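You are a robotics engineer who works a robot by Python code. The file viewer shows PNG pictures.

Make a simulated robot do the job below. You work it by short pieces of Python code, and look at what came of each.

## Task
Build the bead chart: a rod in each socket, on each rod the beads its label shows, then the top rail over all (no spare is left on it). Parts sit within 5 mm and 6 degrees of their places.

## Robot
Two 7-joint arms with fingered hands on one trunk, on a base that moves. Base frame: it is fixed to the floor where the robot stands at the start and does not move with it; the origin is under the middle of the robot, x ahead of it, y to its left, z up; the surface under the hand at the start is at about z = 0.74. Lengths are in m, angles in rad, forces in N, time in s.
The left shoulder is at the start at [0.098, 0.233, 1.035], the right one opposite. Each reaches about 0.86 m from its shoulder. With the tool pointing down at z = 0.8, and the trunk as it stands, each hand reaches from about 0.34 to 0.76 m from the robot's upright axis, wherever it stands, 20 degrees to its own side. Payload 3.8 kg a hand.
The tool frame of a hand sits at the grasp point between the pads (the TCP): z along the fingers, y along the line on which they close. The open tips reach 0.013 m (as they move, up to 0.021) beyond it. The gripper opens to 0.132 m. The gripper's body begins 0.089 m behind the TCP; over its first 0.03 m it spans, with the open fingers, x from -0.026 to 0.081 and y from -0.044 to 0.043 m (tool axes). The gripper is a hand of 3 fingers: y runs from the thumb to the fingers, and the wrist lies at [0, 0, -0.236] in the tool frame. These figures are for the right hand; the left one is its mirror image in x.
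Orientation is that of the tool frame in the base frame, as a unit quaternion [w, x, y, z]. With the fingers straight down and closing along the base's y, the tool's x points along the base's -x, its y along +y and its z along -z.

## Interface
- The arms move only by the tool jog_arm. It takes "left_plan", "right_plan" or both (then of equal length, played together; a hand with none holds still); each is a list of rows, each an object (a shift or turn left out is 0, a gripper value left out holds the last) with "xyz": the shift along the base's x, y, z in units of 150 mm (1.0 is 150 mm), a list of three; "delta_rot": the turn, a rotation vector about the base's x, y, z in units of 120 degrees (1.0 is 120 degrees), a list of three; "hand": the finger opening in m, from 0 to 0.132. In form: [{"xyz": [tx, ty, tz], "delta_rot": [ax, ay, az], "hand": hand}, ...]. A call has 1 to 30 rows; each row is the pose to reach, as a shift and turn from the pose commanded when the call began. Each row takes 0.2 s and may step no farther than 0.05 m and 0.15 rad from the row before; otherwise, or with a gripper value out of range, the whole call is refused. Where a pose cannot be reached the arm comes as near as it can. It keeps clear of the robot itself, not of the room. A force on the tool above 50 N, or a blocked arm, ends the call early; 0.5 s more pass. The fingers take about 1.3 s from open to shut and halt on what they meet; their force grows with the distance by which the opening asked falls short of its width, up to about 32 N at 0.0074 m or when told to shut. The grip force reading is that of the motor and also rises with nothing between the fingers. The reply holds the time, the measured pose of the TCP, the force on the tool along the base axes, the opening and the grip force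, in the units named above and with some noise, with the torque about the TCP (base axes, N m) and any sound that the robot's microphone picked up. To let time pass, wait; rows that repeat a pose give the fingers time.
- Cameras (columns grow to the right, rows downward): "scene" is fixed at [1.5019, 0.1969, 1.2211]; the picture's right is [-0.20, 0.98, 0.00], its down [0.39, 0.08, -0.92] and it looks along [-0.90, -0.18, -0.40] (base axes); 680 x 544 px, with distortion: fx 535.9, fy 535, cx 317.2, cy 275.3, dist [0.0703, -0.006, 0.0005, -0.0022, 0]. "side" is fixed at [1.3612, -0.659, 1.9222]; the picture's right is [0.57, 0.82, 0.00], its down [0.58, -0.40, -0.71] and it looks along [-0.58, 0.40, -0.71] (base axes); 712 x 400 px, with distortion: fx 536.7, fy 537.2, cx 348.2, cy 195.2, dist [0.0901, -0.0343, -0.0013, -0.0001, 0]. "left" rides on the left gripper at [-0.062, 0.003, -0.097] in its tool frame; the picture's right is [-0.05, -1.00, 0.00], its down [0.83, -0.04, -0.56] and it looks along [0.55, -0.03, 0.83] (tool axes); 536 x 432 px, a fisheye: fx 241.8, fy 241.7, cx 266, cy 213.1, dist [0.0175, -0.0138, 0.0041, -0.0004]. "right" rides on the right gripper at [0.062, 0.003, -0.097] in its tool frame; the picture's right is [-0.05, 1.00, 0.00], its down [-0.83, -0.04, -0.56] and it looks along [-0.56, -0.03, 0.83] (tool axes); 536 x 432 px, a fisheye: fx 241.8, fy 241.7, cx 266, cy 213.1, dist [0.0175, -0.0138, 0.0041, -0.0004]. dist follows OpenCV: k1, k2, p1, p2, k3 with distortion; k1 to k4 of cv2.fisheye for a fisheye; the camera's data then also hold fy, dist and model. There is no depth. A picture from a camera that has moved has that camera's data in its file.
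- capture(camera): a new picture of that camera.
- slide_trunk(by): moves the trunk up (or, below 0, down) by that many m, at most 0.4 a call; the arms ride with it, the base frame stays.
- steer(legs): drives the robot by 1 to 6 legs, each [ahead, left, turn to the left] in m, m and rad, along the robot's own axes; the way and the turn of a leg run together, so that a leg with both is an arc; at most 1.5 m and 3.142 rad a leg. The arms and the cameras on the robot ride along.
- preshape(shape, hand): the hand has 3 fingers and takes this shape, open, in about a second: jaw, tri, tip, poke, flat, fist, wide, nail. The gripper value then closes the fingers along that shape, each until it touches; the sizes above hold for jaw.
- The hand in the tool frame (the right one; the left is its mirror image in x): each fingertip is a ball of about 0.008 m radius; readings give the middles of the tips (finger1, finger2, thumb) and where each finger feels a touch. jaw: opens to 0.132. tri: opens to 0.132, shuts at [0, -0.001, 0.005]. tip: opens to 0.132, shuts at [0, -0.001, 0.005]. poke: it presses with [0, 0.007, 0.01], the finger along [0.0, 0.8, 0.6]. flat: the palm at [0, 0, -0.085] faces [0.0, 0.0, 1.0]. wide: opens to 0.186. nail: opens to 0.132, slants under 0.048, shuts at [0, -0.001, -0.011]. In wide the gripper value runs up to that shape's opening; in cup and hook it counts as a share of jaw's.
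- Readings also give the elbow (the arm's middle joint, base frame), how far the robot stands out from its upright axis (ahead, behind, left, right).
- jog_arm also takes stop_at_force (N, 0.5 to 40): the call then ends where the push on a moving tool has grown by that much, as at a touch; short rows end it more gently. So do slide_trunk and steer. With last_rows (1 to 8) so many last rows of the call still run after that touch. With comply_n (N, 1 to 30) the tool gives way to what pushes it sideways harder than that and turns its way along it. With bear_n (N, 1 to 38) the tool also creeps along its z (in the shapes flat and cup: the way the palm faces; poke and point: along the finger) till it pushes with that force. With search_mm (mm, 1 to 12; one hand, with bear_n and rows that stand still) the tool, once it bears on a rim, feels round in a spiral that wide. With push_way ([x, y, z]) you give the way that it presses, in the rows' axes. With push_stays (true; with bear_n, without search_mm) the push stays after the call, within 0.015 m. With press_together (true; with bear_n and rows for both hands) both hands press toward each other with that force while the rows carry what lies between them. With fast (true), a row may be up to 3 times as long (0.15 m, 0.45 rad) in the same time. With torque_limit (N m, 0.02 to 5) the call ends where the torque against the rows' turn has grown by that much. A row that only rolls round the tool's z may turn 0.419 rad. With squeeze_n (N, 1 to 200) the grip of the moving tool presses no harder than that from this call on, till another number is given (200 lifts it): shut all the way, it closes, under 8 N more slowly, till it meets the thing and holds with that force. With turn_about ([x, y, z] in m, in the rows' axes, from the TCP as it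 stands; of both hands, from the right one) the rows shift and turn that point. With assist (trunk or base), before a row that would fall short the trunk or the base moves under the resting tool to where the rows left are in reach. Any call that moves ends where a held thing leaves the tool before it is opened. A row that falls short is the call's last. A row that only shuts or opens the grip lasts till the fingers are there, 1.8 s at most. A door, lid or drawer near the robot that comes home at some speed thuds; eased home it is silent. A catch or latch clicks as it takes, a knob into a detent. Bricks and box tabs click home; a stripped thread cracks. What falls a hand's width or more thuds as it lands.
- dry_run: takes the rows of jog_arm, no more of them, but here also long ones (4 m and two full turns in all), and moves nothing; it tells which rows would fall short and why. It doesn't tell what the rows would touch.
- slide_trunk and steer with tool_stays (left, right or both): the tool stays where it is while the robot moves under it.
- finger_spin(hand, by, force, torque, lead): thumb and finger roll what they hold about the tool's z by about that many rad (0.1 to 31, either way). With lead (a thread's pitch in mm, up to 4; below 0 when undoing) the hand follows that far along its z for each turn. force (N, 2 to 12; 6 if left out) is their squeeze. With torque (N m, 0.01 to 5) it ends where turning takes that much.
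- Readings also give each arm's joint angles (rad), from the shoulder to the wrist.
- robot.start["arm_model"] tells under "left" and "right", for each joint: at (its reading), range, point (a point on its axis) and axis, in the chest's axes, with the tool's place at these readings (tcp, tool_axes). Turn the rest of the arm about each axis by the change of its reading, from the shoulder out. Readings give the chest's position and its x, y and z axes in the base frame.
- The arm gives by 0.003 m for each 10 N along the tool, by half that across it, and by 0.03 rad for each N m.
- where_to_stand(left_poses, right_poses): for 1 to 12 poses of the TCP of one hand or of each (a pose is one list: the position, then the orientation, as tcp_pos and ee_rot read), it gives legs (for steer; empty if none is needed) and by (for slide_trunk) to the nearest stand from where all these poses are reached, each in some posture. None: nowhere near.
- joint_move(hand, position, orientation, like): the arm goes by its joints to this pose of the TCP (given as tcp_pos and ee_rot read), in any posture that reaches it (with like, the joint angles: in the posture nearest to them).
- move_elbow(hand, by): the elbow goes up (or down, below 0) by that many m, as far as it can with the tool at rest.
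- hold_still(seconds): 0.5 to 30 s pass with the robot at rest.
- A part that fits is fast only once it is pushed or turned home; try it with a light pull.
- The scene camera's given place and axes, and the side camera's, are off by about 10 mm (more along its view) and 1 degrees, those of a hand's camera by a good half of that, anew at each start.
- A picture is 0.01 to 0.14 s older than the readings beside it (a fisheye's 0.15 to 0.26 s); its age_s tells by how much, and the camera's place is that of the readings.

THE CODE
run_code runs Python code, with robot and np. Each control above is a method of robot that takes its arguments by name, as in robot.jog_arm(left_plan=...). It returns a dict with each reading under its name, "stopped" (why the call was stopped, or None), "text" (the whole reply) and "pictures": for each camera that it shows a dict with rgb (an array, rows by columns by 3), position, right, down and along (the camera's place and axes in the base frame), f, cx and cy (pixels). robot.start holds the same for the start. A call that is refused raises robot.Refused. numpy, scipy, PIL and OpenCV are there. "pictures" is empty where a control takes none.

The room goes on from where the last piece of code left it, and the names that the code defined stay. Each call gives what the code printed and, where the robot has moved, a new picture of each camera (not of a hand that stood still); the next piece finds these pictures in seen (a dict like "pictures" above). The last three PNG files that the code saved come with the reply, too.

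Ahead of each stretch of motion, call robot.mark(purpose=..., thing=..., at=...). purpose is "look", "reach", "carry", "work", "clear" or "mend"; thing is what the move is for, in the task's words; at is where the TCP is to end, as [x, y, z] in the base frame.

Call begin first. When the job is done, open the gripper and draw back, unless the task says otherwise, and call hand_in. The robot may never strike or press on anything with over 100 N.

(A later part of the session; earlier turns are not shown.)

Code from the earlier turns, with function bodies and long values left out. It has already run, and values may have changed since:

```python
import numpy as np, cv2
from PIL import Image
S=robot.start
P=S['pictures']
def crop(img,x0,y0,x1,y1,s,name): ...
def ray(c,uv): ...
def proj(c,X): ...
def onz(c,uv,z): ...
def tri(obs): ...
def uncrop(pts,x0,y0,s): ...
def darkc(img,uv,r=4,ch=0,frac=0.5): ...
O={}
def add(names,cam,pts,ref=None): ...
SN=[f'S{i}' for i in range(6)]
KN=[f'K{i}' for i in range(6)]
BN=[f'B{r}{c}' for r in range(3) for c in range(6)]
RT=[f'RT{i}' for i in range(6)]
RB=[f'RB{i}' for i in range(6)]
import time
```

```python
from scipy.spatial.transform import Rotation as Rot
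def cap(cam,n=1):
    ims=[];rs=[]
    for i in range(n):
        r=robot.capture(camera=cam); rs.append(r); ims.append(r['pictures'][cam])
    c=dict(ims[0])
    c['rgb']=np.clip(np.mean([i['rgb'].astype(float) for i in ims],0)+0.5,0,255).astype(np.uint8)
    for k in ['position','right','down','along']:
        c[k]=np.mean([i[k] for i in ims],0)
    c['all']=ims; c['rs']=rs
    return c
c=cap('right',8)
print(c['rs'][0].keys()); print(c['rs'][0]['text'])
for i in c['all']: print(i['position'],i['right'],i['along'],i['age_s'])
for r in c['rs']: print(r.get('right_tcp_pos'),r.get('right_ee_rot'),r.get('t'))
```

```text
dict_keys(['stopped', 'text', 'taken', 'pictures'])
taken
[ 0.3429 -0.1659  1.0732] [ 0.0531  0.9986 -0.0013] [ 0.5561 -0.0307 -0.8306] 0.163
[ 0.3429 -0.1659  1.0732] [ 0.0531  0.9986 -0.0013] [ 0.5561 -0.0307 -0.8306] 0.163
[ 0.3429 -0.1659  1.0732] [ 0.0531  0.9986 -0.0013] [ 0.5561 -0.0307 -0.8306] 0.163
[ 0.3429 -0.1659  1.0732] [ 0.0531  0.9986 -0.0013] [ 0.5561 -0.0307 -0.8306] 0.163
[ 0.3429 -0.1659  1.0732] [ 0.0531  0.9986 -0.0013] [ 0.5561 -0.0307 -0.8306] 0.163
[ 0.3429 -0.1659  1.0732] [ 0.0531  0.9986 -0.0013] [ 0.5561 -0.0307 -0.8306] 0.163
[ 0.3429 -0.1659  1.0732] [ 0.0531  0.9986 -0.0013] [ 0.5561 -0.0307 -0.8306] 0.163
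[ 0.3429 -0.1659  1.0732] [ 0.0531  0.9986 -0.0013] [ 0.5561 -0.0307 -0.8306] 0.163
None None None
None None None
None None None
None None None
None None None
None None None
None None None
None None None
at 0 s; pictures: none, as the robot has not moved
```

```python
print([np.abs(i['rgb'].astype(int)-c['all'][0]['rgb']).mean() for i in c['all']], np.abs(P['right']['rgb'].astype(int)-c['all'][0]['rgb']).mean())
def q2R(q): return Rot.from_quat([q[1],q[2],q[3],q[0]]).as_matrix()
def R2q(R):
    q=Rot.from_matrix(R).as_quat(); return [float(q[3]),float(q[0]),float(q[1]),float(q[2])]
def tips(r,h):
    R=q2R(r[h+'_ee_rot']); return np.array(r[h+'_tcp_pos'])+np.array(r[h+'_fingertips'])@R.T
def draw(c,X,box,s,name=None,col=(0,255,255),rad=3,gain=1):
    x0,y0,x1,y1=box
    im=cv2.resize(c['rgb'][y0:y1,x0:x1],None,fx=s,fy=s,interpolation=cv2.INTER_CUBIC)
    if gain!=1: im=np.clip(im.astype(float)*gain,0,255).astype(np.uint8)
    if X is not None and len(X):
        for u in proj(c,X):
            p=(u-[x0,y0]+0.5)*s-0.5
            if np.all(np.abs(p)<1e4): cv2.circle(im,(int(round(p[0])),int(round(p[1]))),rad,col,1)
    if name: Image.fromarray(im).save(name)
    return im
T=np.r_[tips(S,'right'),tips(S,'left')]
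a=draw(P['scene'],T,(195,120,295,195),7); b=draw(P['scene'],T,(395,100,505,175),7)
Image.fromarray(np.hstack([a,b])).save('a.png')
a=draw(P['side'],T,(255,115,345,185),8); b=draw(P['side'],T,(400,50,485,120),8)
Image.fromarray(np.hstack([a,b])).save('b.png')
a=draw(P['right'],T,(100,160,190,260),5,gain=1.5); b=draw(P['right'],T,(365,155,455,255),5,gain=1.5)
a2=draw(P['left'],T,(85,165,175,265),5,gain=1.3); b2=draw(P['left'],T,(365,185,455,285),5,gain=1.3)
Image.fromarray(np.vstack([np.hstack([a,b]),np.hstack([a2,b2])])).save('c.png')
```

```text
[np.float64(0.0), np.float64(1.906234164824028), np.float64(2.926177849180026), np.float64(0.8644163442049014), np.float64(6.534039870093975), np.float64(2.519575156624286), np.float64(4.071936325317855), np.float64(10.730719953473374)] 5.4744377072968495
at 0 s; pictures: a.png, b.png, c.png
```

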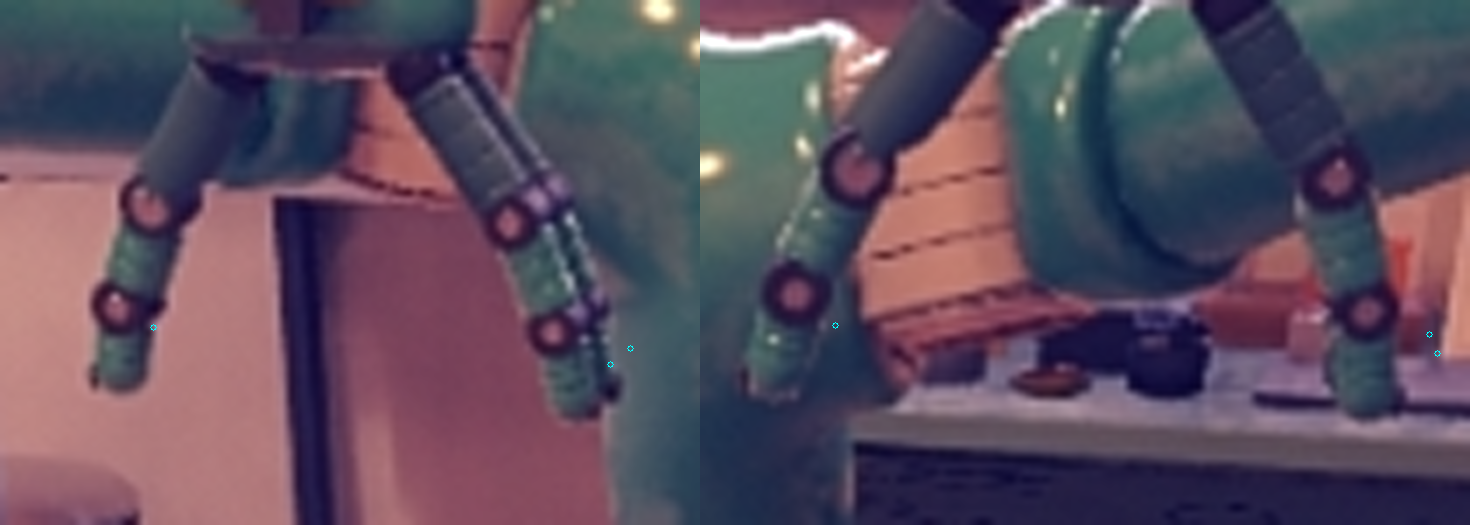

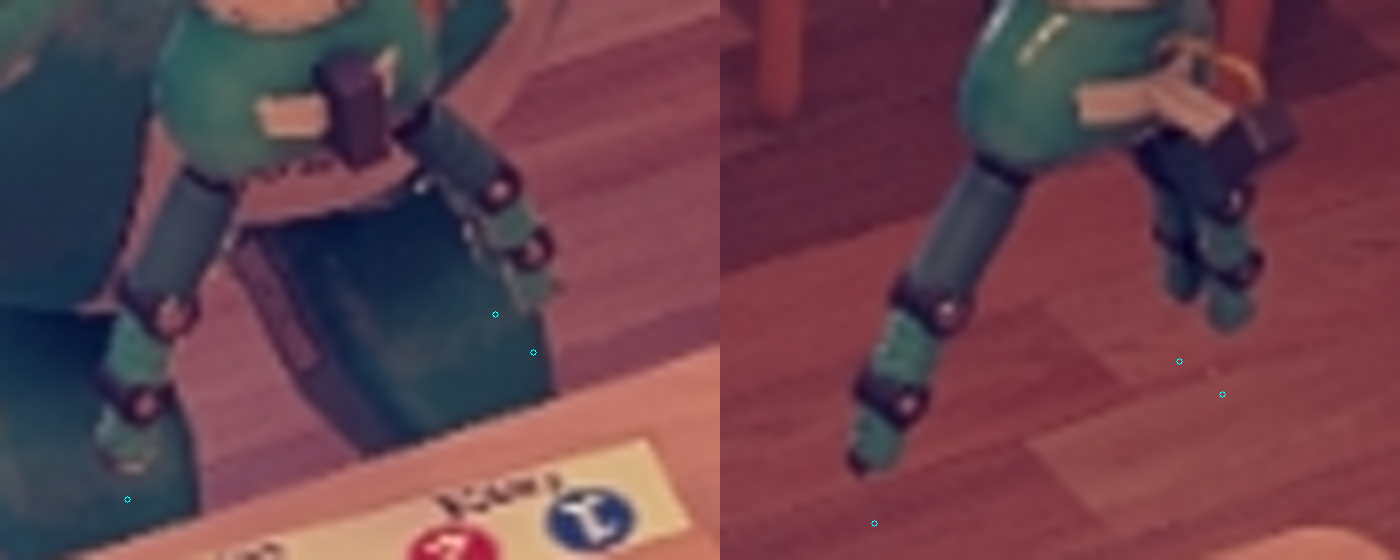

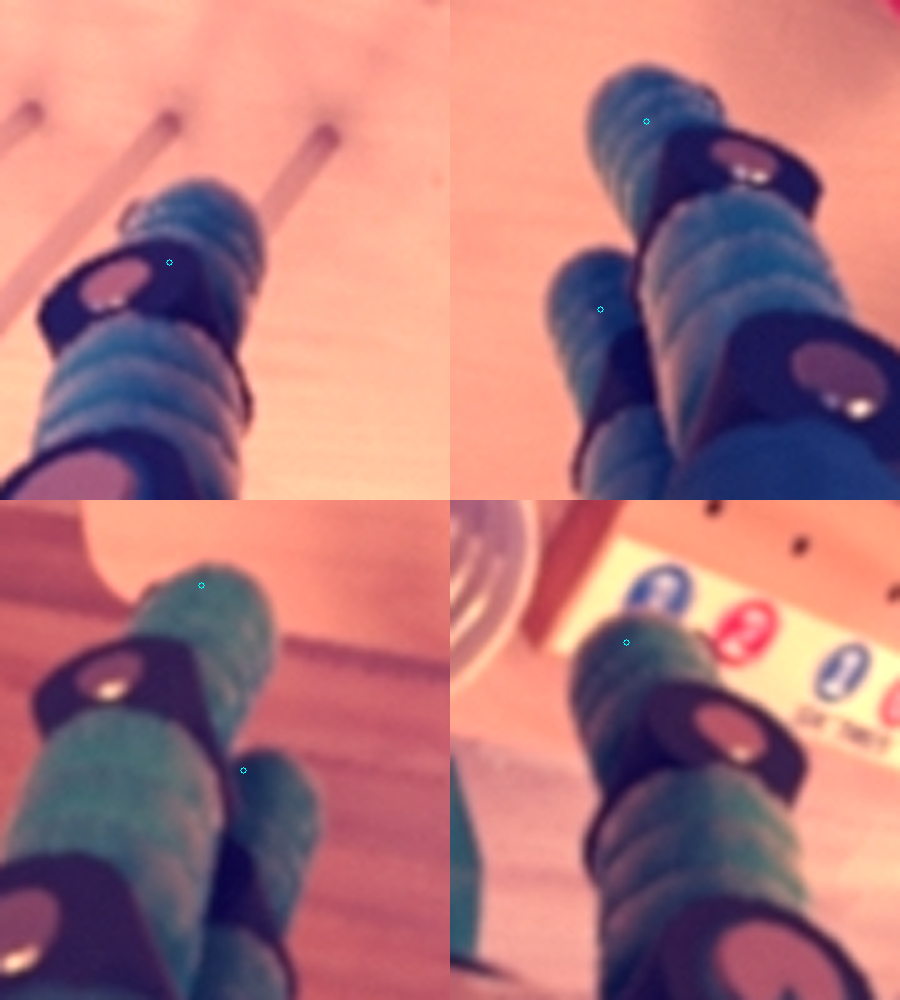

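```python
from scipy.optimize import least_squares
add(SN[::-1],'left',uncrop([(383,369),(521,433),(672,508),(769,558),(878,618),(947,656)],370,140,8),3)
add(['B01','B00'],'left',uncrop([(547,30),(823,120)],230,0,7),4.5)
# tray corners (top of the plate), table knots
add(['TC0'],'left',uncrop([(953,326)],230,0,7))
add(['TC0','TC1','TC2','TC3'],'scene',uncrop([(295,86),(1230,245),(1320,782),(48,466)],280,300,4))
add(['TC0','TC1','TC2','TC3'],'side',uncrop([(90,364),(762,110),(1192,517),(451,835)],405,160,6))
add(['TC3'],'right',uncrop([(113,684)],340,220,7))
add(['kn0'],'left',uncrop([(1041,432)],230,0,7)); add(['kn0'],'scene',uncrop([(241,74)],280,300,4)); add(['kn0'],'side',uncrop([(16,371)],405,160,6))
add(['kn1'],'left',uncrop([(1097,97)],370,140,8)); add(['kn1'],'right',uncrop([(1118,161)],0,130,6)); add(['kn1'],'side',uncrop([(816,441)],110,160,5))
add(['kn2'],'left',uncrop([(966,208)],370,140,8)); add(['kn2'],'right',uncrop([(379,445)],80,0,4))
# rail top corners
add(['L0','L1','L2','L3'],'scene',uncrop([(192,274),(1228,490),(1233,544),(168,316)],280,300,4))
add(['L0','L1','L2','L3'],'side',uncrop([(358,620),(1013,352),(1058,394),(396,667)],405,160,6))
TR=tips(S,'right');TL=tips(S,'left')
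KNOWN=[('scene',TR[2],uncrop((122,368),195,120,7)),('scene',TR[1],uncrop((575,396),195,120,7)),
('scene',TL[2],uncrop((73,377),395,100,7)),('scene',TL[0],uncrop((670,395),395,100,7)),
('side',TR[2],uncrop((126,450),255,115,8)),('side',TR[1],uncrop((533,290),255,115,8)),
('side',TL[2],uncrop((153,452),400,50,8)),('side',TL[1],uncrop((466,283),400,50,8)),('side',TL[0],uncrop((511,312),400,50,8)),
('right',TR[2],uncrop((200,240),100,160,5)),('right',TR[0],uncrop((197,122),365,155,5)),('right',TR[1],uncrop((150,302),365,155,5)),
('left',TL[0],uncrop((213,125),85,165,5)),('left',TL[1],uncrop((268,300),85,165,5)),('left',TL[2],uncrop((187,180),365,185,5))]
def corr(c,p):
    R=np.stack([c['right'],c['down'],c['along']],1)
    U,_,Vt=np.linalg.svd(R); R=U@Vt
    d=dict(c); d['position']=c['position']+R@p[:3]
    R2=R@Rot.from_rotvec(p[3:6]).as_matrix()
    d['right'],d['down'],d['along']=R2.T
    return d
cams=['scene','side','right','left']
names=list(O)
X0=np.array([tri([(P[c],uv) for c,uv in O[n].items()])[0] for n in names])
def res(p):
    C={c:corr(P[c],p[6*i:6*i+6]) for i,c in enumerate(cams)}
    X=dict(zip(names,p[24:].reshape(-1,3)))
    r=[]
    for i,c in enumerate(cams):
        s=1 if i<2 else 0.6
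        r+=list(p[6*i:6*i+3]/(np.array([.008,.008,.015])*s))+list(p[6*i+3:6*i+6]/(0.015*s))
        ns=[n for n in names if c in O[n]]
        sg=np.array([0.25 if n[0] in 'SKB' else 0.6 for n in ns])
        r+=list(((proj(C[c],[X[n] for n in ns])-np.array([O[n][c] for n in ns]))/sg[:,None]).ravel())
    for c,Xk,uv in KNOWN:
        r+=list((proj(C[c],Xk)[0]-uv)/(0.7 if c in cams[:2] else 2.0))
    for grp in [SN,KN,BN,RT,RB,['TC0','TC1','TC2','TC3'],['L0','L1','L2','L3'],['kn0','kn1','kn2']]:
        z=np.array([X[n][2] for n in grp]); r+=list((z-z.mean())/0.0003)
    for a,b in zip(RT,RB): r+=list((X[a][:2]-X[b][:2])/0.001)
    return np.array(r)
sol=least_squares(res,np.r_[np.zeros(24),X0.ravel()],x_scale=0.01)
print(sol.cost*2,len(sol.fun),len(sol.x))
CP={c:sol.x[6*i:6*i+6] for i,c in enumerate(cams)}
for c in cams: print(c,CP[c][:3]*1000,np.degrees(CP[c][3:]))
XM=dict(zip(names,sol.x[24:].reshape(-1,3)))
cov=np.linalg.inv(sol.jac.T@sol.jac); sd=np.sqrt(np.diag(cov))[24:].reshape(-1,3)
for n,s in zip(names,sd): print(n,XM[n],np.round(s*1000,1))
C0={c:corr(P[c],CP[c]) for c in cams}
for c,Xk,uv in KNOWN: print(c,proj(C0[c],Xk)[0]-uv)
```

```text
2346.9771876155496 385 183
scene [ 15.0878  -1.8699 -17.8599] [ 0.3602 -0.1603  0.2576]
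side [19.5377  6.2572  7.3671] [-0.5671 -0.8616  0.4432]
right [-2.5018  0.1179 -6.9837] [-0.3927  0.41   -1.3803]
left [ 1.9176 -9.565  -3.326 ] [-1.765 -0.457 -0.816]
S0 [ 0.3197 -0.3502  0.7764] [1.2 1.  0.8]
S1 [ 0.3323 -0.2969  0.7763] [1.1 0.9 0.8]
S2 [ 0.349  -0.2261  0.7762] [1.  0.8 0.8]
S3 [ 0.3616 -0.1729  0.7761] [0.9 0.7 0.8]
S4 [ 0.3785 -0.1024  0.7761] [0.9 0.6 0.8]
S5 [ 0.3913 -0.0487  0.7762] [0.8 0.6 0.8]
K0 [0.8972 0.1051 0.7774] [1.3 1.3 1.2]
K1 [0.9068 0.1645 0.7773] [1.3 1.3 1.2]
K2 [0.9164 0.2241 0.7774] [1.4 1.4 1.2]
K3 [0.9262 0.2836 0.7773] [1.4 1.4 1.2]
K4 [0.9356 0.3431 0.7773] [1.5 1.5 1.2]
K5 [0.9453 0.4024 0.7774] [1.6 1.6 1.2]
B00 [0.6534 0.1441 0.7688] [1.1 0.8 0.9]
B01 [0.6629 0.2032 0.7689] [1.1 0.8 0.9]
B02 [0.6732 0.2631 0.769 ] [1.3 0.9 1. ]
B03 [0.6825 0.3226 0.769 ] [1.4 1.  1. ]
B04 [0.6926 0.3821 0.7689] [1.5 1.1 1. ]
B05 [0.7016 0.4411 0.7689] [1.6 1.2 1. ]
B10 [0.7116 0.1349 0.7689] [1.2 0.9 1. ]
B11 [0.7215 0.194  0.769 ] [1.2 1.  1. ]
B12 [0.731  0.2536 0.7689] [1.3 1.  1. ]
B13 [0.7407 0.3131 0.769 ] [1.4 1.1 1. ]
B14 [0.7499 0.3723 0.7689] [1.5 1.2 1. ]
B15 [0.7596 0.4316 0.7689] [1.6 1.3 1. ]
B20 [0.7693 0.1255 0.7689] [1.2 1.  1. ]
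B21 [0.7787 0.1851 0.7688] [1.2 1.1 1. ]
B22 [0.7883 0.2445 0.7688] [1.3 1.1 1. ]
B23 [0.7983 0.3037 0.7688] [1.4 1.2 1. ]
B24 [0.8076 0.363  0.7688] [1.4 1.3 1. ]
B25 [0.8171 0.4223 0.7688] [1.5 1.4 1. ]
RT0 [ 0.4633 -0.6385  0.9312] [2.  1.6 0.9]
RT1 [ 0.4721 -0.5798  0.9311] [1.9 1.5 0.9]
RT2 [ 0.4813 -0.5208  0.9312] [1.5 1.4 0.9]
RT3 [ 0.4902 -0.4616  0.9312] [1.4 1.3 0.9]
RT4 [ 0.4986 -0.4023  0.9311] [1.3 1.2 0.9]
RT5 [ 0.5089 -0.3425  0.9312] [1.5 1.2 0.9]
RB0 [ 0.4637 -0.6387  0.7438] [1.9 1.6 1.1]
RB1 [ 0.4724 -0.5799  0.7438] [1.8 1.5 1.1]
RB2 [ 0.4815 -0.5209  0.7438] [1.6 1.4 1.1]
RB3 [ 0.4906 -0.4617  0.7438] [1.5 1.3 1.1]
RB4 [ 0.4992 -0.4022  0.7438] [1.4 1.2 1.1]
RB5 [ 0.509  -0.3427  0.7438] [1.4 1.1 1.1]
TC0 [0.6158 0.1019 0.746 ] [1.3 1.  1.2]
TC1 [0.6786 0.4953 0.7461] [2.4 1.6 1.2]
TC2 [0.9755 0.4473 0.746 ] [1.9 1.8 1.2]
TC3 [0.9121 0.0546 0.7461] [1.5 1.5 1.2]
kn0 [0.5939 0.0723 0.7329] [1.3 1.  1.2]
kn1 [ 0.4728 -0.305   0.7329] [1.3 1.3 1.2]
kn2 [ 0.4058 -0.3095  0.7316] [1.4 1.4 1.3]
L0 [0.814  0.0879 0.766 ] [1.7 1.4 1.4]
L1 [0.8713 0.4452 0.766 ] [2.1 1.7 1.4]
L2 [0.8996 0.44   0.766 ] [2.  1.7 1.4]
L3 [0.8429 0.0839 0.766 ] [1.7 1.4 1.4]
scene [0.3188 0.681 ]
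scene [-0.4154  1.6028]
scene [-0.209  -0.9673]
scene [-1.6208  0.1953]
side [ 0.1941 -1.1121]
side [0.2897 0.0808]
side [ 0.9326 -0.0765]
side [0.5412 0.3019]
side [0.4168 0.7641]
right [ 1.5561 -0.2078]
right [-3.8596  3.1275]
right [-3.9633  2.6185]
left [-0.4648  2.2224]
left [-2.732   1.7297]
left [-6.3903  4.4562]
at 0 s; pictures: none, as the robot has not moved
```

```python
for n in names:
    print(n,{c:np.round(proj(C0[c],XM[n])[0]-O[n][c],1).tolist() for c in O[n]})
```

```text
S0 {'scene': [0.1, 0.2], 'right': [0.0, -0.6], 'side': [0.1, 0.0], 'left': [0.9, -0.8]}
S1 {'scene': [-0.0, 0.1], 'right': [0.2, -0.6], 'side': [-0.0, -0.1], 'left': [1.0, -0.9]}
S2 {'scene': [0.2, -0.1], 'right': [-0.1, -0.3], 'side': [0.1, -0.1], 'left': [0.5, -0.7]}
S3 {'scene': [0.2, -0.1], 'right': [0.1, -0.3], 'side': [-0.1, -0.2], 'left': [0.6, -0.5]}
S4 {'scene': [0.1, -0.1], 'right': [0.1, -0.2], 'side': [-0.1, -0.2], 'left': [0.4, -0.5]}
S5 {'scene': [0.3, -0.3], 'right': [-0.1, -0.3], 'side': [0.1, -0.4], 'left': [0.3, -0.6]}
K0 {'scene': [0.0, -0.0], 'side': [-0.0, 0.0]}
K1 {'scene': [0.0, -0.1], 'side': [0.0, 0.1]}
K2 {'scene': [0.0, 0.0], 'side': [-0.0, -0.0]}
K3 {'scene': [-0.0, 0.0], 'side': [0.0, -0.0]}
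K4 {'scene': [-0.0, -0.0], 'side': [0.0, 0.0]}
K5 {'scene': [-0.0, 0.0], 'side': [-0.0, -0.1]}
B00 {'scene': [0.1, -0.0], 'side': [-0.3, -0.1], 'left': [0.0, -0.2]}
B01 {'scene': [-0.1, 0.0], 'side': [-0.3, -0.0], 'left': [-0.2, -0.1]}
B02 {'scene': [0.0, 0.1], 'side': [-0.1, 0.0]}
B03 {'scene': [0.0, 0.1], 'side': [-0.1, -0.1]}
B04 {'scene': [-0.0, 0.0], 'side': [0.0, -0.1]}
B05 {'scene': [0.0, 0.1], 'side': [-0.1, 0.0]}
B10 {'scene': [0.1, 0.0], 'side': [-0.1, 0.1]}
B11 {'scene': [0.0, 0.1], 'side': [-0.1, 0.0]}
B12 {'scene': [0.0, 0.0], 'side': [-0.1, -0.0]}
B13 {'scene': [0.0, 0.1], 'side': [-0.1, 0.0]}
B14 {'scene': [0.0, -0.0], 'side': [-0.0, 0.0]}
B15 {'scene': [0.0, -0.1], 'side': [0.0, 0.1]}
B20 {'scene': [-0.0, -0.0], 'side': [0.1, -0.0]}
B21 {'scene': [-0.0, -0.1], 'side': [0.1, -0.0]}
B22 {'scene': [-0.0, -0.1], 'side': [0.1, 0.1]}
B23 {'scene': [-0.0, -0.0], 'side': [0.1, -0.1]}
B24 {'scene': [-0.0, -0.1], 'side': [0.1, 0.1]}
B25 {'scene': [0.0, -0.1], 'side': [0.1, 0.1]}
RT0 {'scene': [-0.4, 0.1], 'side': [0.2, -0.1]}
RT1 {'scene': [-0.6, -0.0], 'side': [0.3, -0.3]}
RT2 {'scene': [-0.5, 0.1], 'side': [0.0, -0.2], 'right': [0.5, -0.3]}
RT3 {'scene': [-0.7, -0.1], 'side': [0.1, -0.3], 'right': [0.4, -0.2]}
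RT4 {'scene': [-0.3, -0.1], 'side': [-0.2, -0.4], 'right': [0.3, 0.3]}
RT5 {'scene': [-0.3, 0.2], 'side': [0.1, -0.3]}
RB0 {'scene': [-0.0, -0.4], 'side': [0.3, 0.4], 'right': [0.0, -0.6]}
RB1 {'scene': [-0.1, -0.2], 'side': [0.2, 0.1], 'right': [0.1, -0.4]}
RB2 {'scene': [-0.2, -0.2], 'side': [0.1, -0.0], 'right': [0.1, -0.3]}
RB3 {'scene': [-0.2, -0.5], 'side': [0.0, -0.0], 'right': [0.3, -0.3]}
RB4 {'scene': [-0.2, -0.4], 'side': [0.1, -0.0], 'right': [0.1, -0.4]}
RB5 {'scene': [-0.3, -0.4], 'side': [0.5, 0.1], 'right': [0.1, -0.3]}
TC0 {'left': [0.2, -0.2], 'scene': [0.1, 0.2], 'side': [-0.3, -0.6]}
TC1 {'scene': [-0.0, 0.4], 'side': [-0.2, -0.4]}
TC2 {'scene': [-0.1, -0.4], 'side': [0.7, 0.3]}
TC3 {'scene': [0.3, -0.3], 'side': [0.6, 0.3], 'right': [-1.0, -0.9]}
kn0 {'left': [-0.8, 1.0], 'scene': [0.0, 2.6], 'side': [-1.0, 1.1]}
kn1 {'left': [-13.2, 7.6], 'right': [-1.6, 5.5], 'side': [0.0, 6.6]}
kn2 {'left': [-5.8, 17.1], 'right': [0.6, 10.4]}
L0 {'scene': [-0.1, 0.2], 'side': [-0.1, -0.3]}
L1 {'scene': [-0.1, 0.0], 'side': [0.2, -0.2]}
L2 {'scene': [-0.0, 0.2], 'side': [-0.1, -0.2]}
L3 {'scene': [-0.1, -0.1], 'side': [0.2, -0.1]}
at 0 s; pictures: none, as the robot has not moved
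```

```python
O['kn1']['left']=O['kn2'].pop('left'); O.pop('kn2')
names=list(O)
def res(p):
    C={c:corr(P[c],p[6*i:6*i+6]) for i,c in enumerate(cams)}
    X=dict(zip(names,p[24:].reshape(-1,3)))
    r=[]
    for i,c in enumerate(cams):
        s=1 if i<2 else 0.6
        r+=list(p[6*i:6*i+3]/(np.array([.008,.008,.015])*s))+list(p[6*i+3:6*i+6]/(0.015*s))
        ns=[n for n in names if c in O[n]]
        sg=np.array([0.15 if n[0] in 'SKB' else 0.5 for n in ns])
        r+=list(((proj(C[c],[X[n] for n in ns])-np.array([O[n][c] for n in ns]))/sg[:,None]).ravel())
    for c,Xk,uv in KNOWN:
        r+=list((proj(C[c],Xk)[0]-uv)/(0.6 if c in cams[:2] else 1.5))
    for grp in [SN,KN,BN,RT,RB,['TC0','TC1','TC2','TC3'],['L0','L1','L2','L3'],['kn0','kn1']]:
        z=np.array([X[n][2] for n in grp]); r+=list((z-z.mean())/0.0002)
    for a,b in zip(RT,RB): r+=list((X[a][:2]-X[b][:2])/0.001)
    return np.array(r)
sol=least_squares(res,np.r_[np.zeros(24),np.array([XM[n] for n in names]).ravel()],x_scale=0.01)
print(sol.cost*2,len(sol.fun),len(sol.x))
CP={c:sol.x[6*i:6*i+6] for i,c in enumerate(cams)}
for c in cams: print(c,CP[c][:3]*1000,np.degrees(CP[c][3:]))
XM=dict(zip(names,sol.x[24:].reshape(-1,3)))
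cov=np.linalg.inv(sol.jac.T@sol.jac); sd=np.sqrt(np.diag(cov))[24:].reshape(-1,3)
for n,s in zip(names,sd): print(n,XM[n],np.round(s*1000,1))
C0={c:corr(P[c],CP[c]) for c in cams}
for c,Xk,uv in KNOWN: print(c,proj(C0[c],Xk)[0]-uv)
# top-down ortho views
def ortho(c,z,xr,yr,res=0.001):
    xs=np.arange(xr[1],xr[0],-res); ys=np.arange(yr[1],yr[0],-res)
    Xg,Yg=np.meshgrid(xs,ys,indexing='ij')
    uv=proj(c,np.c_[Xg.ravel(),Yg.ravel(),np.full(Xg.size,z)]).astype(np.float32)
    return cv2.remap(c['rgb'],uv[:,0].reshape(Xg.shape),uv[:,1].reshape(Xg.shape),cv2.INTER_CUBIC)
im=ortho(C0['side'],0.74,(0.1,1.15),(-0.85,0.65))
for x in np.arange(0.1,1.15,0.1):
    v=int(round((1.15-x)*1000)); cv2.line(im,(0,v),(im.shape[1],v),(0,255,255),1); cv2.putText(im,f'{x:.1f}',(0,v-2),0,0.5,(255,255,255))
for y in np.arange(-0.8,0.65,0.1):
    u=int(round((0.65-y)*1000)); cv2.line(im,(u,0),(u,im.shape[0]),(0,255,255),1); cv2.putText(im,f'{y:.1f}',(u+2,14),0,0.5,(255,255,255))
Image.fromarray(im).save('a.png')
```

```text
73.07574566749689 380 180
scene [  3.4172  -8.0333 -18.5126] [0.0184 0.3743 0.4748]
side [8.7204 0.3879 6.5883] [-0.8193 -0.4273  0.7091]
right [-2.2638  1.492  -4.6145] [-0.0285  0.0631 -0.6185]
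left [-1.4455 -3.8756 -0.6873] [ 0.0235 -0.0152 -0.1338]
S0 [ 0.3184 -0.3489  0.7754] [0.9 0.8 0.7]
S1 [ 0.3317 -0.2958  0.7753] [0.9 0.7 0.6]
S2 [ 0.3493 -0.2253  0.7753] [0.8 0.6 0.6]
S3 [ 0.3626 -0.1723  0.7752] [0.7 0.5 0.6]
S4 [ 0.3803 -0.1021  0.7753] [0.7 0.5 0.6]
S5 [ 0.3938 -0.0486  0.7753] [0.6 0.5 0.6]
K0 [0.9009 0.1004 0.7808] [1.  1.1 0.9]
K1 [0.911  0.1596 0.7808] [1.  1.2 0.9]
K2 [0.921  0.2189 0.7809] [1.1 1.2 0.9]
K3 [0.9312 0.2782 0.7809] [1.1 1.2 0.9]
K4 [0.941  0.3375 0.7809] [1.2 1.3 0.9]
K5 [0.9512 0.3966 0.7809] [1.3 1.3 0.9]
B00 [0.6587 0.1416 0.7712] [0.8 0.7 0.7]
B01 [0.6685 0.2008 0.7713] [0.9 0.7 0.7]
B02 [0.6787 0.2602 0.7712] [1.1 0.8 0.7]
B03 [0.6885 0.3195 0.7713] [1.1 0.8 0.7]
B04 [0.699  0.3788 0.7712] [1.2 0.9 0.7]
B05 [0.7085 0.4376 0.7713] [1.3 1.  0.7]
B10 [0.7157 0.1319 0.7712] [0.9 0.8 0.7]
B11 [0.7261 0.1908 0.7713] [1.  0.8 0.7]
B12 [0.736  0.2502 0.7713] [1.  0.9 0.7]
B13 [0.7462 0.3095 0.7713] [1.1 0.9 0.7]
B14 [0.7559 0.3686 0.7713] [1.2 1.  0.7]
B15 [0.7659 0.4277 0.7712] [1.3 1.1 0.8]
B20 [0.773  0.1219 0.7712] [0.9 0.9 0.8]
B21 [0.7829 0.1814 0.7712] [0.9 0.9 0.8]
B22 [0.7929 0.2406 0.7712] [1.  0.9 0.8]
B23 [0.8034 0.2996 0.7713] [1.1 1.  0.8]
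B24 [0.8131 0.3588 0.7713] [1.2 1.1 0.8]
B25 [0.823  0.418  0.7713] [1.3 1.1 0.8]
RT0 [ 0.4576 -0.6386  0.9299] [1.7 1.3 0.7]
RT1 [ 0.467  -0.5799  0.9298] [1.6 1.2 0.7]
RT2 [ 0.4768 -0.5208  0.9299] [1.3 1.1 0.7]
RT3 [ 0.4864 -0.4617  0.9299] [1.2 1.1 0.7]
RT4 [ 0.4955 -0.4024  0.9298] [1.1 1.  0.7]
RT5 [ 0.5062 -0.3431  0.9299] [1.3 1.  0.7]
RB0 [ 0.4579 -0.6389  0.742 ] [1.6 1.3 0.9]
RB1 [ 0.4673 -0.5802  0.742 ] [1.5 1.2 0.9]
RB2 [ 0.477  -0.5211  0.742 ] [1.4 1.2 0.9]
RB3 [ 0.4868 -0.4621  0.742 ] [1.3 1.1 0.9]
RB4 [ 0.4961 -0.4027  0.742 ] [1.2 1.  0.8]
RB5 [ 0.5064 -0.3435  0.742 ] [1.1 0.9 0.8]
TC0 [0.621  0.0996 0.7479] [1.1 0.8 1. ]
TC1 [0.6857 0.4922 0.7479] [2.  1.4 1. ]
TC2 [0.9803 0.4421 0.7479] [1.6 1.5 1. ]
TC3 [0.9136 0.0491 0.7479] [1.2 1.3 1. ]
kn0 [0.6009 0.0712 0.7415] [1.1 0.8 1. ]
kn1 [ 0.4586 -0.2969  0.7415] [1.1 1.  1. ]
L0 [0.8177 0.084  0.7691] [1.4 1.2 1.1]
L1 [0.8776 0.4402 0.769 ] [1.7 1.4 1.1]
L2 [0.9057 0.4348 0.7691] [1.7 1.5 1.1]
L3 [0.8464 0.0798 0.769 ] [1.4 1.2 1.1]
scene [-0.0283  0.4031]
scene [-0.3697  1.3021]
scene [ 0.5171 -1.1228]
scene [-0.9597  0.0241]
side [ 0.1548 -0.8718]
side [0.0633 0.0103]
side [ 0.421  -0.5423]
side [-0.3109 -0.3814]
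side [-0.4021  0.0803]
right [0.7438 0.4358]
right [-1.1273 -0.3148]
right [-0.8301  0.1218]
left [ 0.3824 -0.7408]
left [-2.1653  0.6548]
left [-0.6045 -0.2274]
at 0 s; pictures: a.png
```

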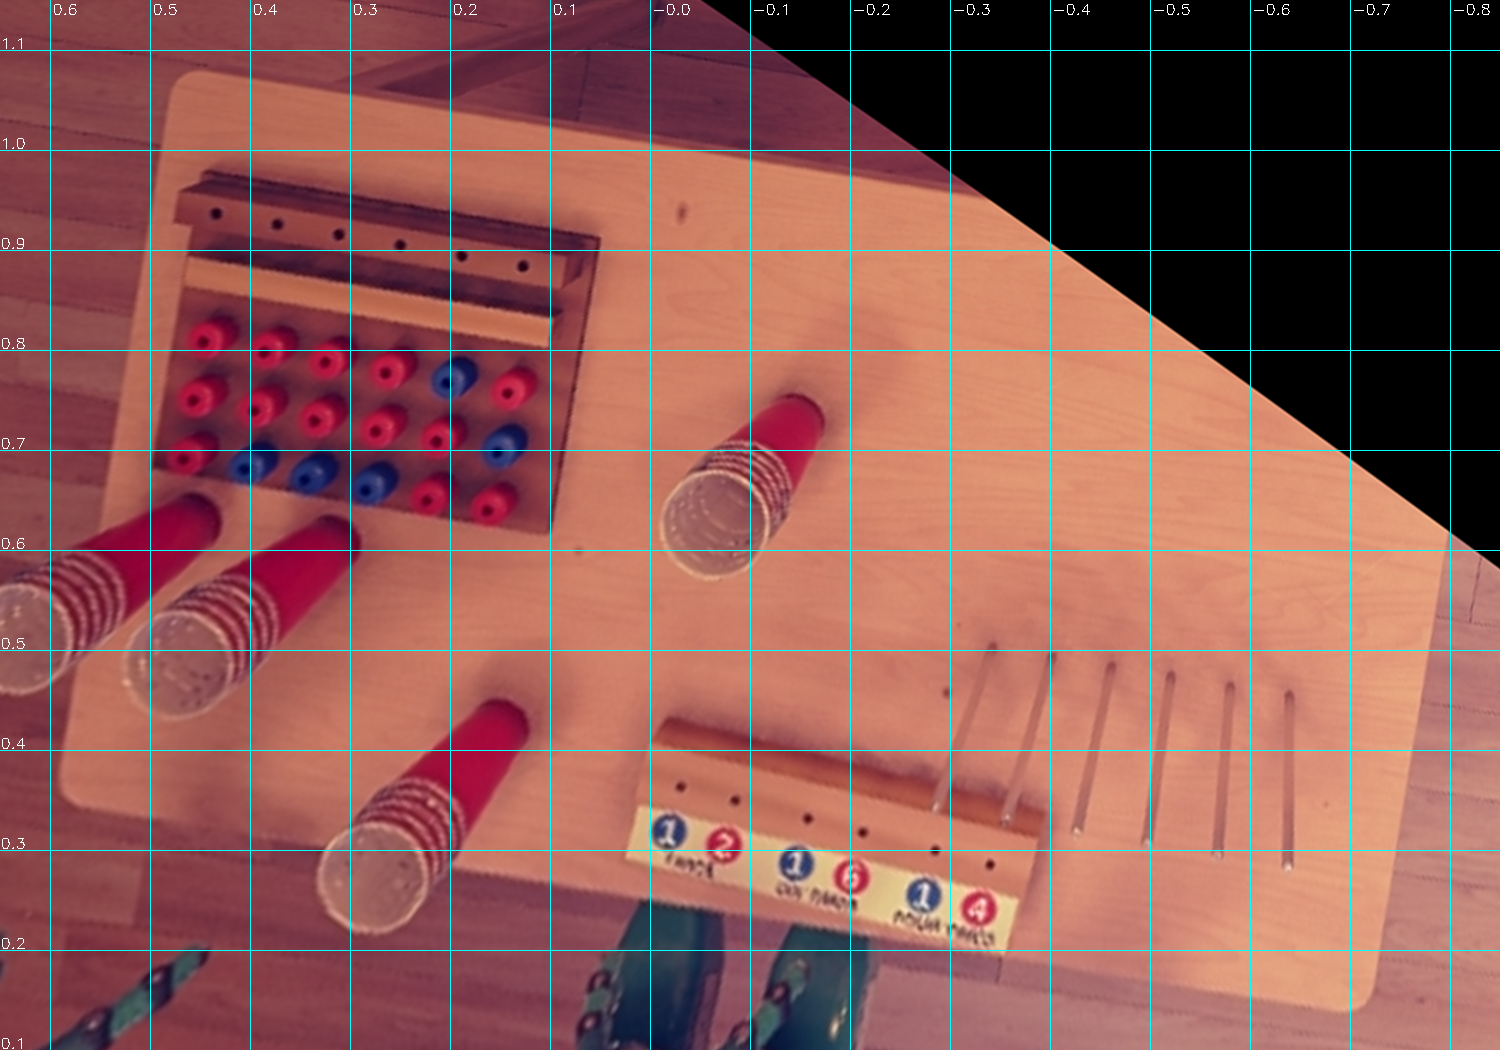

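```python
AM=S['arm_model']
def rotm(a,t):
    K=np.array([[0,-a[2],a[1]],[a[2],0,-a[0]],[-a[1],a[0],0]]); return np.eye(3)+np.sin(t)*K+(1-np.cos(t))*K@K
MD={h:dict(at=np.array(AM[h]['at']),pt=np.array(AM[h]['point']),ax=np.array(AM[h]['axis'])/np.linalg.norm(AM[h]['axis'],axis=1,keepdims=True),
   tcp=np.array(AM[h]['tcp']),R=np.array(AM[h]['tool_axes']).T,lo=np.array(AM[h]['range'])[:,0],hi=np.array(AM[h]['range'])[:,1]) for h in AM}
def fk(h,q,cp,cR):
    m=MD[h]; R=cR.copy(); t=cp.copy(); pts=[];axs=[]
    for i in range(7):
        pts.append(R@m['pt'][i]+t); axs.append(R@m['ax'][i])
        Ri=rotm(m['ax'][i],q[i]-m['at'][i]); t=t+R@(m['pt'][i]-Ri@m['pt'][i]); R=R@Ri
    return R@m['tcp']+t,R@m['R'],np.array(pts),np.array(axs)
def chest(r): return np.array(r['chest position']),np.array(r['chest axes']).T
cp,cR=chest(S)
for h in ['left','right']:
    p,R,pts,axs=fk(h,S[h+'_joint angles'],cp,cR); print(p,S[h+'_tcp_pos']);print(R);print(pts)
def Rdown(yaw):
    # tool z down; yaw = turn about base z from the start orientation
    return rotm([0,0,1],yaw)@np.diag([-1.,1,-1])
def pose(p,R): return [float(x) for x in p]+R2q(R)
rowdir=(XM['S5']-XM['S0']); rowdir[2]=0; rowdir/=np.linalg.norm(rowdir); rowang=np.arctan2(rowdir[1],rowdir[0]); print(np.degrees(rowang))
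for h in ['left','right']:
  for far in [['B00','B20','B23'],['B00','B20','B25','B15']]:
    ps=[pose([*XM[b][:2],0.757],Rdown(0)) for b in far]+[pose([*XM[s][:2],z],Rdown(rowang)) for s in ['S0','S5'] for z in (0.87,0.97)]
    try:
        r=robot.where_to_stand(**{h+'_poses':ps}); print(h,far,r['text'])
    except robot.Refused as e: print(e)
```

```text
[0.4924 0.249  1.0478] [0.4928, 0.2491, 1.0485]
[[-1.     -0.0009 -0.0009]
 [-0.0009  1.      0.0001]
 [ 0.0009  0.0001 -1.    ]]
[[0.0675 0.1734 1.0148]
 [0.0971 0.2323 1.0352]
 [0.1569 0.3023 1.0648]
 [0.3133 0.4455 1.1475]
 [0.3838 0.3963 1.198 ]
 [0.4926 0.249  1.2841]
 [0.4926 0.249  1.2292]]
[ 0.4046 -0.1701  0.975 ] [0.4062, -0.17, 0.9745]
[[-1.     -0.0002  0.001 ]
 [-0.0002  1.     -0.002 ]
 [-0.001  -0.002  -1.    ]]
[[ 0.0675 -0.1744  1.0148]
 [ 0.0975 -0.2351  1.0283]
 [ 0.1691 -0.2995  1.0374]
 [ 0.3514 -0.4304  1.0747]
 [ 0.3865 -0.352   1.1255]
 [ 0.4043 -0.1696  1.2113]
 [ 0.4044 -0.1697  1.1563]]
75.90345668996719
left ['B00', 'B20', 'B23'] legs: [[0.075, -0.075, 0.0], [0.0, 0.0, -0.524]]
by: -0.1
left ['B00', 'B20', 'B25', 'B15'] legs: [[0.075, 0.075, 0.0], [0.0, 0.0, -1.047]]
by: -0.1
right ['B00', 'B20', 'B23'] legs: [[0.075, 0.15, 0.0], [0.0, 0.0, 1.047]]
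by: -0.1
right ['B00', 'B20', 'B25', 'B15'] legs: [[0.15, 0.225, 0.0], [0.0, 0.0, 1.047]]
by: 0.0
at 0 s; pictures: scene, side
```

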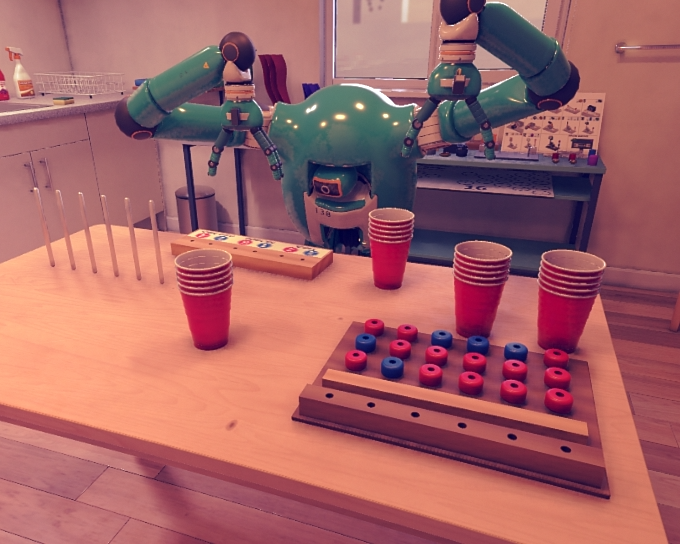

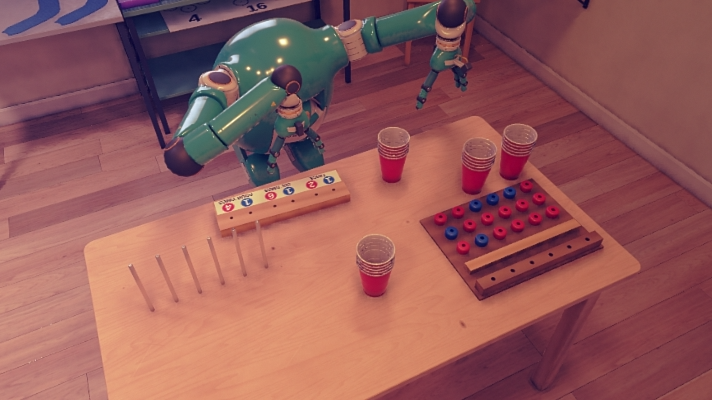

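```python
def ik(h,p,Rt,cp,cR,q0,it=60,wnull=0.05,qpref=None):
    m=MD[h]; q=np.array(q0,float)
    for k in range(it):
        x,R,pts,axs=fk(h,q,cp,cR)
        e=np.r_[p-x,Rot.from_matrix(Rt@R.T).as_rotvec()*0.3]
        if np.linalg.norm(e)<2e-4: break
        J=np.r_[np.cross(axs,x-pts).T,axs.T*0.3]
        free=np.ones(7,bool)
        for _ in range(3):
            Jf=J*free
            dq=Jf.T@np.linalg.solve(Jf@Jf.T+1e-4*np.eye(6),e)
            bad=((q>=m['hi']-1e-6)&(dq>0))|((q<=m['lo']+1e-6)&(dq<0))
            if not bad.any(): break
            free&=~bad
        n=np.abs(dq).max()
        if n>0.3: dq*=0.3/n
        q=np.clip(q+dq,m['lo'],m['hi'])
    x,R,pts,axs=fk(h,q,cp,cR)
    return q,np.linalg.norm(p-x),np.linalg.norm(Rot.from_matrix(Rt@R.T).as_rotvec()),pts
t0=time.time()
xs=np.arange(0.8,-0.21,-0.05); ys=np.arange(0.9,-0.31,-0.05)
q0=np.array(S['left_joint angles'])
for z in [0.757,0.98]:
    print('z',z); print('      '+' '.join(f'{int(round(y*100)):3d}' for y in ys))
    for x in xs:
        row=[]
        for y in ys:
            if np.hypot(x-0.097,y-0.232)>0.66: row.append('  .'); continue
            yaw=np.arctan2(y-0.232,x-0.097)
            q,e,er,pts=ik('left',np.array([x,y,z]),Rdown(yaw),cp,cR,q0,it=25)
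            row.append('  O' if e<0.001 and er<0.01 else '  -')
        print(f'{x:5.2f} '+' '.join(row))
print(time.time()-t0)
```

```text
z 0.757
       90  85  80  75  70  65  60  55  50  45  40  35  30  25  20  15  10   5   0  -5 -10 -15 -20 -25 -30
 0.80   .   .   .   .   .   .   .   .   .   .   .   .   .   .   .   .   .   .   .   .   .   .   .   .   .
 0.75   .   .   .   .   .   .   .   .   .   .   .   .   -   -   -   -   .   .   .   .   .   .   .   .   .
 0.70   .   .   .   .   .   .   .   .   -   -   -   O   O   O   O   O   O   -   -   .   .   .   .   .   .
 0.65   .   .   .   .   .   .   .   -   O   O   O   O   O   O   O   O   O   O   O   O   -   .   .   .   .
 0.60   .   .   .   .   .   -   O   O   O   O   O   O   O   O   O   O   O   O   O   O   O   -   .   .   .
 0.55   .   .   .   .   -   O   O   O   O   O   O   O   O   O   O   O   O   O   O   O   O   O   -   .   .
 0.50   .   .   .   -   O   O   O   O   O   O   O   O   O   O   O   O   O   O   O   O   O   O   O   -   .
 0.45   .   .   .   -   O   O   O   O   O   O   O   O   O   O   O   O   O   O   O   O   O   O   O   O   -
 0.40   .   .   -   O   O   O   O   O   O   O   O   O   O   O   O   O   O   O   O   O   O   O   O   O   O
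 0.35   .   .   O   O   O   O   O   O   O   O   O   O   O   O   O   O   O   O   O   O   O   O   O   O   O
 0.30   .   -   O   O   O   O   O   O   O   O   O   O   O   -   -   -   O   O   O   O   O   O   O   O   O
 0.25   .   -   O   O   O   O   O   O   O   O   -   -   -   -   -   -   -   -   O   O   O   O   O   O   O
 0.20   .   O   O   O   O   O   O   O   -   -   -   -   -   -   -   -   -   -   O   O   O   O   O   O   O
 0.15   .   -   O   O   O   O   O   -   -   -   -   -   -   -   -   -   -   -   -   O   O   O   O   O   O
 0.10   .   O   O   O   O   O   O   -   -   -   -   -   -   -   -   -   -   -   -   O   O   O   O   O   -
 0.05   .   O   O   O   O   O   O   -   -   -   -   -   -   -   -   -   -   -   -   O   O   O   O   O   -
-0.00   .   -   O   O   O   O   -   -   -   -   -   -   -   -   -   -   -   -   O   O   O   O   O   -   -
-0.05   .   -   O   O   O   -   -   -   -   -   -   -   -   -   -   -   -   -   O   O   O   -   -   -   -
-0.10   .   -   -   -   -   -   -   -   -   -   -   -   -   -   -   -   -   -   -   -   -   -   -   -   -
-0.15   .   .   O   -   -   -   -   -   -   -   -   -   -   -   -   -   -   -   -   -   -   -   -   -   -
-0.20   .   .   -   -   -   -   -   -   -   -   -   -   -   -   -   -   -   -   -   -   -   -   -   -   -
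z 0.98
       90  85  80  75  70  65  60  55  50  45  40  35  30  25  20  15  10   5   0  -5 -10 -15 -20 -25 -30
 0.80   .   .   .   .   .   .   .   .   .   .   .   .   .   .   .   .   .   .   .   .   .   .   .   .   .
 0.75   .   .   .   .   .   .   .   .   .   .   .   .   -   -   -   -   .   .   .   .   .   .   .   .   .
 0.70   .   .   .   .   .   .   .   .   -   -   -   -   -   -   -   -   -   -   -   .   .   .   .   .   .
 0.65   .   .   .   .   .   .   .   -   -   O   O   O   O   O   O   O   O   O   -   -   -   .   .   .   .
 0.60   .   .   .   .   .   -   -   O   O   O   O   O   O   O   O   O   O   O   O   O   -   -   .   .   .
 0.55   .   .   .   .   -   -   O   O   O   O   O   O   O   O   O   O   O   O   O   O   O   O   -   .   .
 0.50   .   .   .   -   -   O   O   O   O   O   O   O   O   O   O   O   O   O   O   O   O   O   O   -   .
 0.45   .   .   .   -   O   O   O   O   O   O   O   O   O   O   O   O   O   O   O   O   O   O   O   O   -
 0.40   .   .   -   -   O   O   O   O   O   O   O   O   O   O   O   O   O   O   O   O   O   O   O   O   -
 0.35   .   .   -   O   O   O   O   O   O   O   O   O   O   O   O   O   O   O   O   O   O   O   O   O   O
 0.30   .   -   -   O   O   O   O   O   O   O   O   O   O   O   O   O   O   O   O   O   O   O   O   O   O
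 0.25   .   -   O   O   O   O   O   O   O   O   O   O   O   O   -   O   O   O   O   O   O   O   O   O   O
 0.20   .   -   O   O   O   O   -   -   -   -   O   -   -   -   -   -   O   O   O   O   O   O   O   O   O
 0.15   .   -   O   O   -   -   -   -   -   -   -   -   -   -   -   -   -   O   O   O   O   O   O   O   O
 0.10   .   -   O   O   -   -   -   -   -   -   -   -   -   -   -   -   -   O   O   O   O   O   O   O   O
 0.05   .   -   O   -   -   -   -   -   -   -   -   -   -   -   -   -   -   O   O   O   O   O   O   O   O
-0.00   .   -   O   -   -   -   -   -   -   -   -   -   -   -   -   -   -   O   O   O   O   O   O   O   -
-0.05   .   -   O   -   -   O   O   -   -   -   -   -   -   -   -   -   O   O   O   O   O   O   O   -   -
-0.10   .   -   -   -   O   O   O   -   -   -   -   -   -   -   -   -   -   -   O   O   O   -   -   -   -
-0.15   .   .   -   -   -   -   -   -   -   -   -   -   -   -   -   -   -   -   -   -   -   -   -   -   -
-0.20   .   .   -   -   -   -   -   -   -   -   -   -   -   -   -   -   -   -   -   -   -   -   -   -   -
3.323396921157837
at 0 s; pictures: none, as the robot has not moved
```

```python
A0={k:corr(cap(k,8),CP[k]) for k in cams}
def patch(c,cen,e1,e2,w,h,res):
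    a=np.arange(-w/2,w/2,res)+res/2; b=np.arange(h/2,-h/2,-res)-res/2
    Ag,Bg=np.meshgrid(a,b)
    X=np.array(cen)+Ag.reshape(-1,1)*np.array(e1)+Bg.reshape(-1,1)*np.array(e2)
    uv=proj(c,X).astype(np.float32)
    return cv2.remap(c['rgb'],uv[:,0].reshape(Ag.shape),uv[:,1].reshape(Ag.shape),cv2.INTER_CUBIC)
def vpatch(c,cen,w,h,res):
    d=np.array(cen)-c['position']; d[2]=0; d/=np.linalg.norm(d)
    return patch(c,cen,[d[1],-d[0],0],[0,0,1],w,h,res)
def hpatch(c,cen,w,h,res): return patch(c,cen,[0,-1,0],[1,0,0],w,h,res)
def stretch(im):
    f=im.astype(float); lo=np.percentile(f,0.5); hi=np.percentile(f,99.8)
    return np.clip((f-lo)/(hi-lo)*255,0,255).astype(np.uint8)
def grid(im,res,step=0.005,col=(0,255,255)):
    im=im.copy(); h,w=im.shape[:2]; n=step/res
    for k in range(-40,41):
        u=int(round(w/2+k*n)); v=int(round(h/2+k*n))
        L=14 if k==0 else 7
        if 0<=u<w: im[:L,u]=col; im[-L:,u]=col; im[h//2-1:h//2+1,u]=col
        if 0<=v<h: im[v,:L]=col; im[v,-L:]=col; im[v,w//2-1:w//2+1]=col
    return im
ims=[]
for cam,i in [('scene',5),('scene',3),('right',4),('right',3),('side',5)]:
    ims.append(grid(stretch(vpatch(A0[cam],(XM[RT[i]]+XM[RB[i]])/2,0.04,0.22,0.0002)),0.0002))
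Image.fromarray(np.hstack(ims)).save('a.png')
ims=[grid(stretch(hpatch(A0['right'],XM['S3'],0.05,0.05,0.0001)),0.0001),grid(stretch(hpatch(A0['left'],XM['B00'],0.05,0.05,0.0001)),0.0001),grid(stretch(vpatch(A0['scene'],XM['B25']-[0,0,0.011],0.05,0.05,0.0001)),0.0001)]
Image.fromarray(np.hstack(ims)).save('b.png')
crop(A0['scene']['rgb'],300,355,620,480,4.5,'c.png')
```

```text
at 0 s; pictures: a.png, b.png, c.png
```

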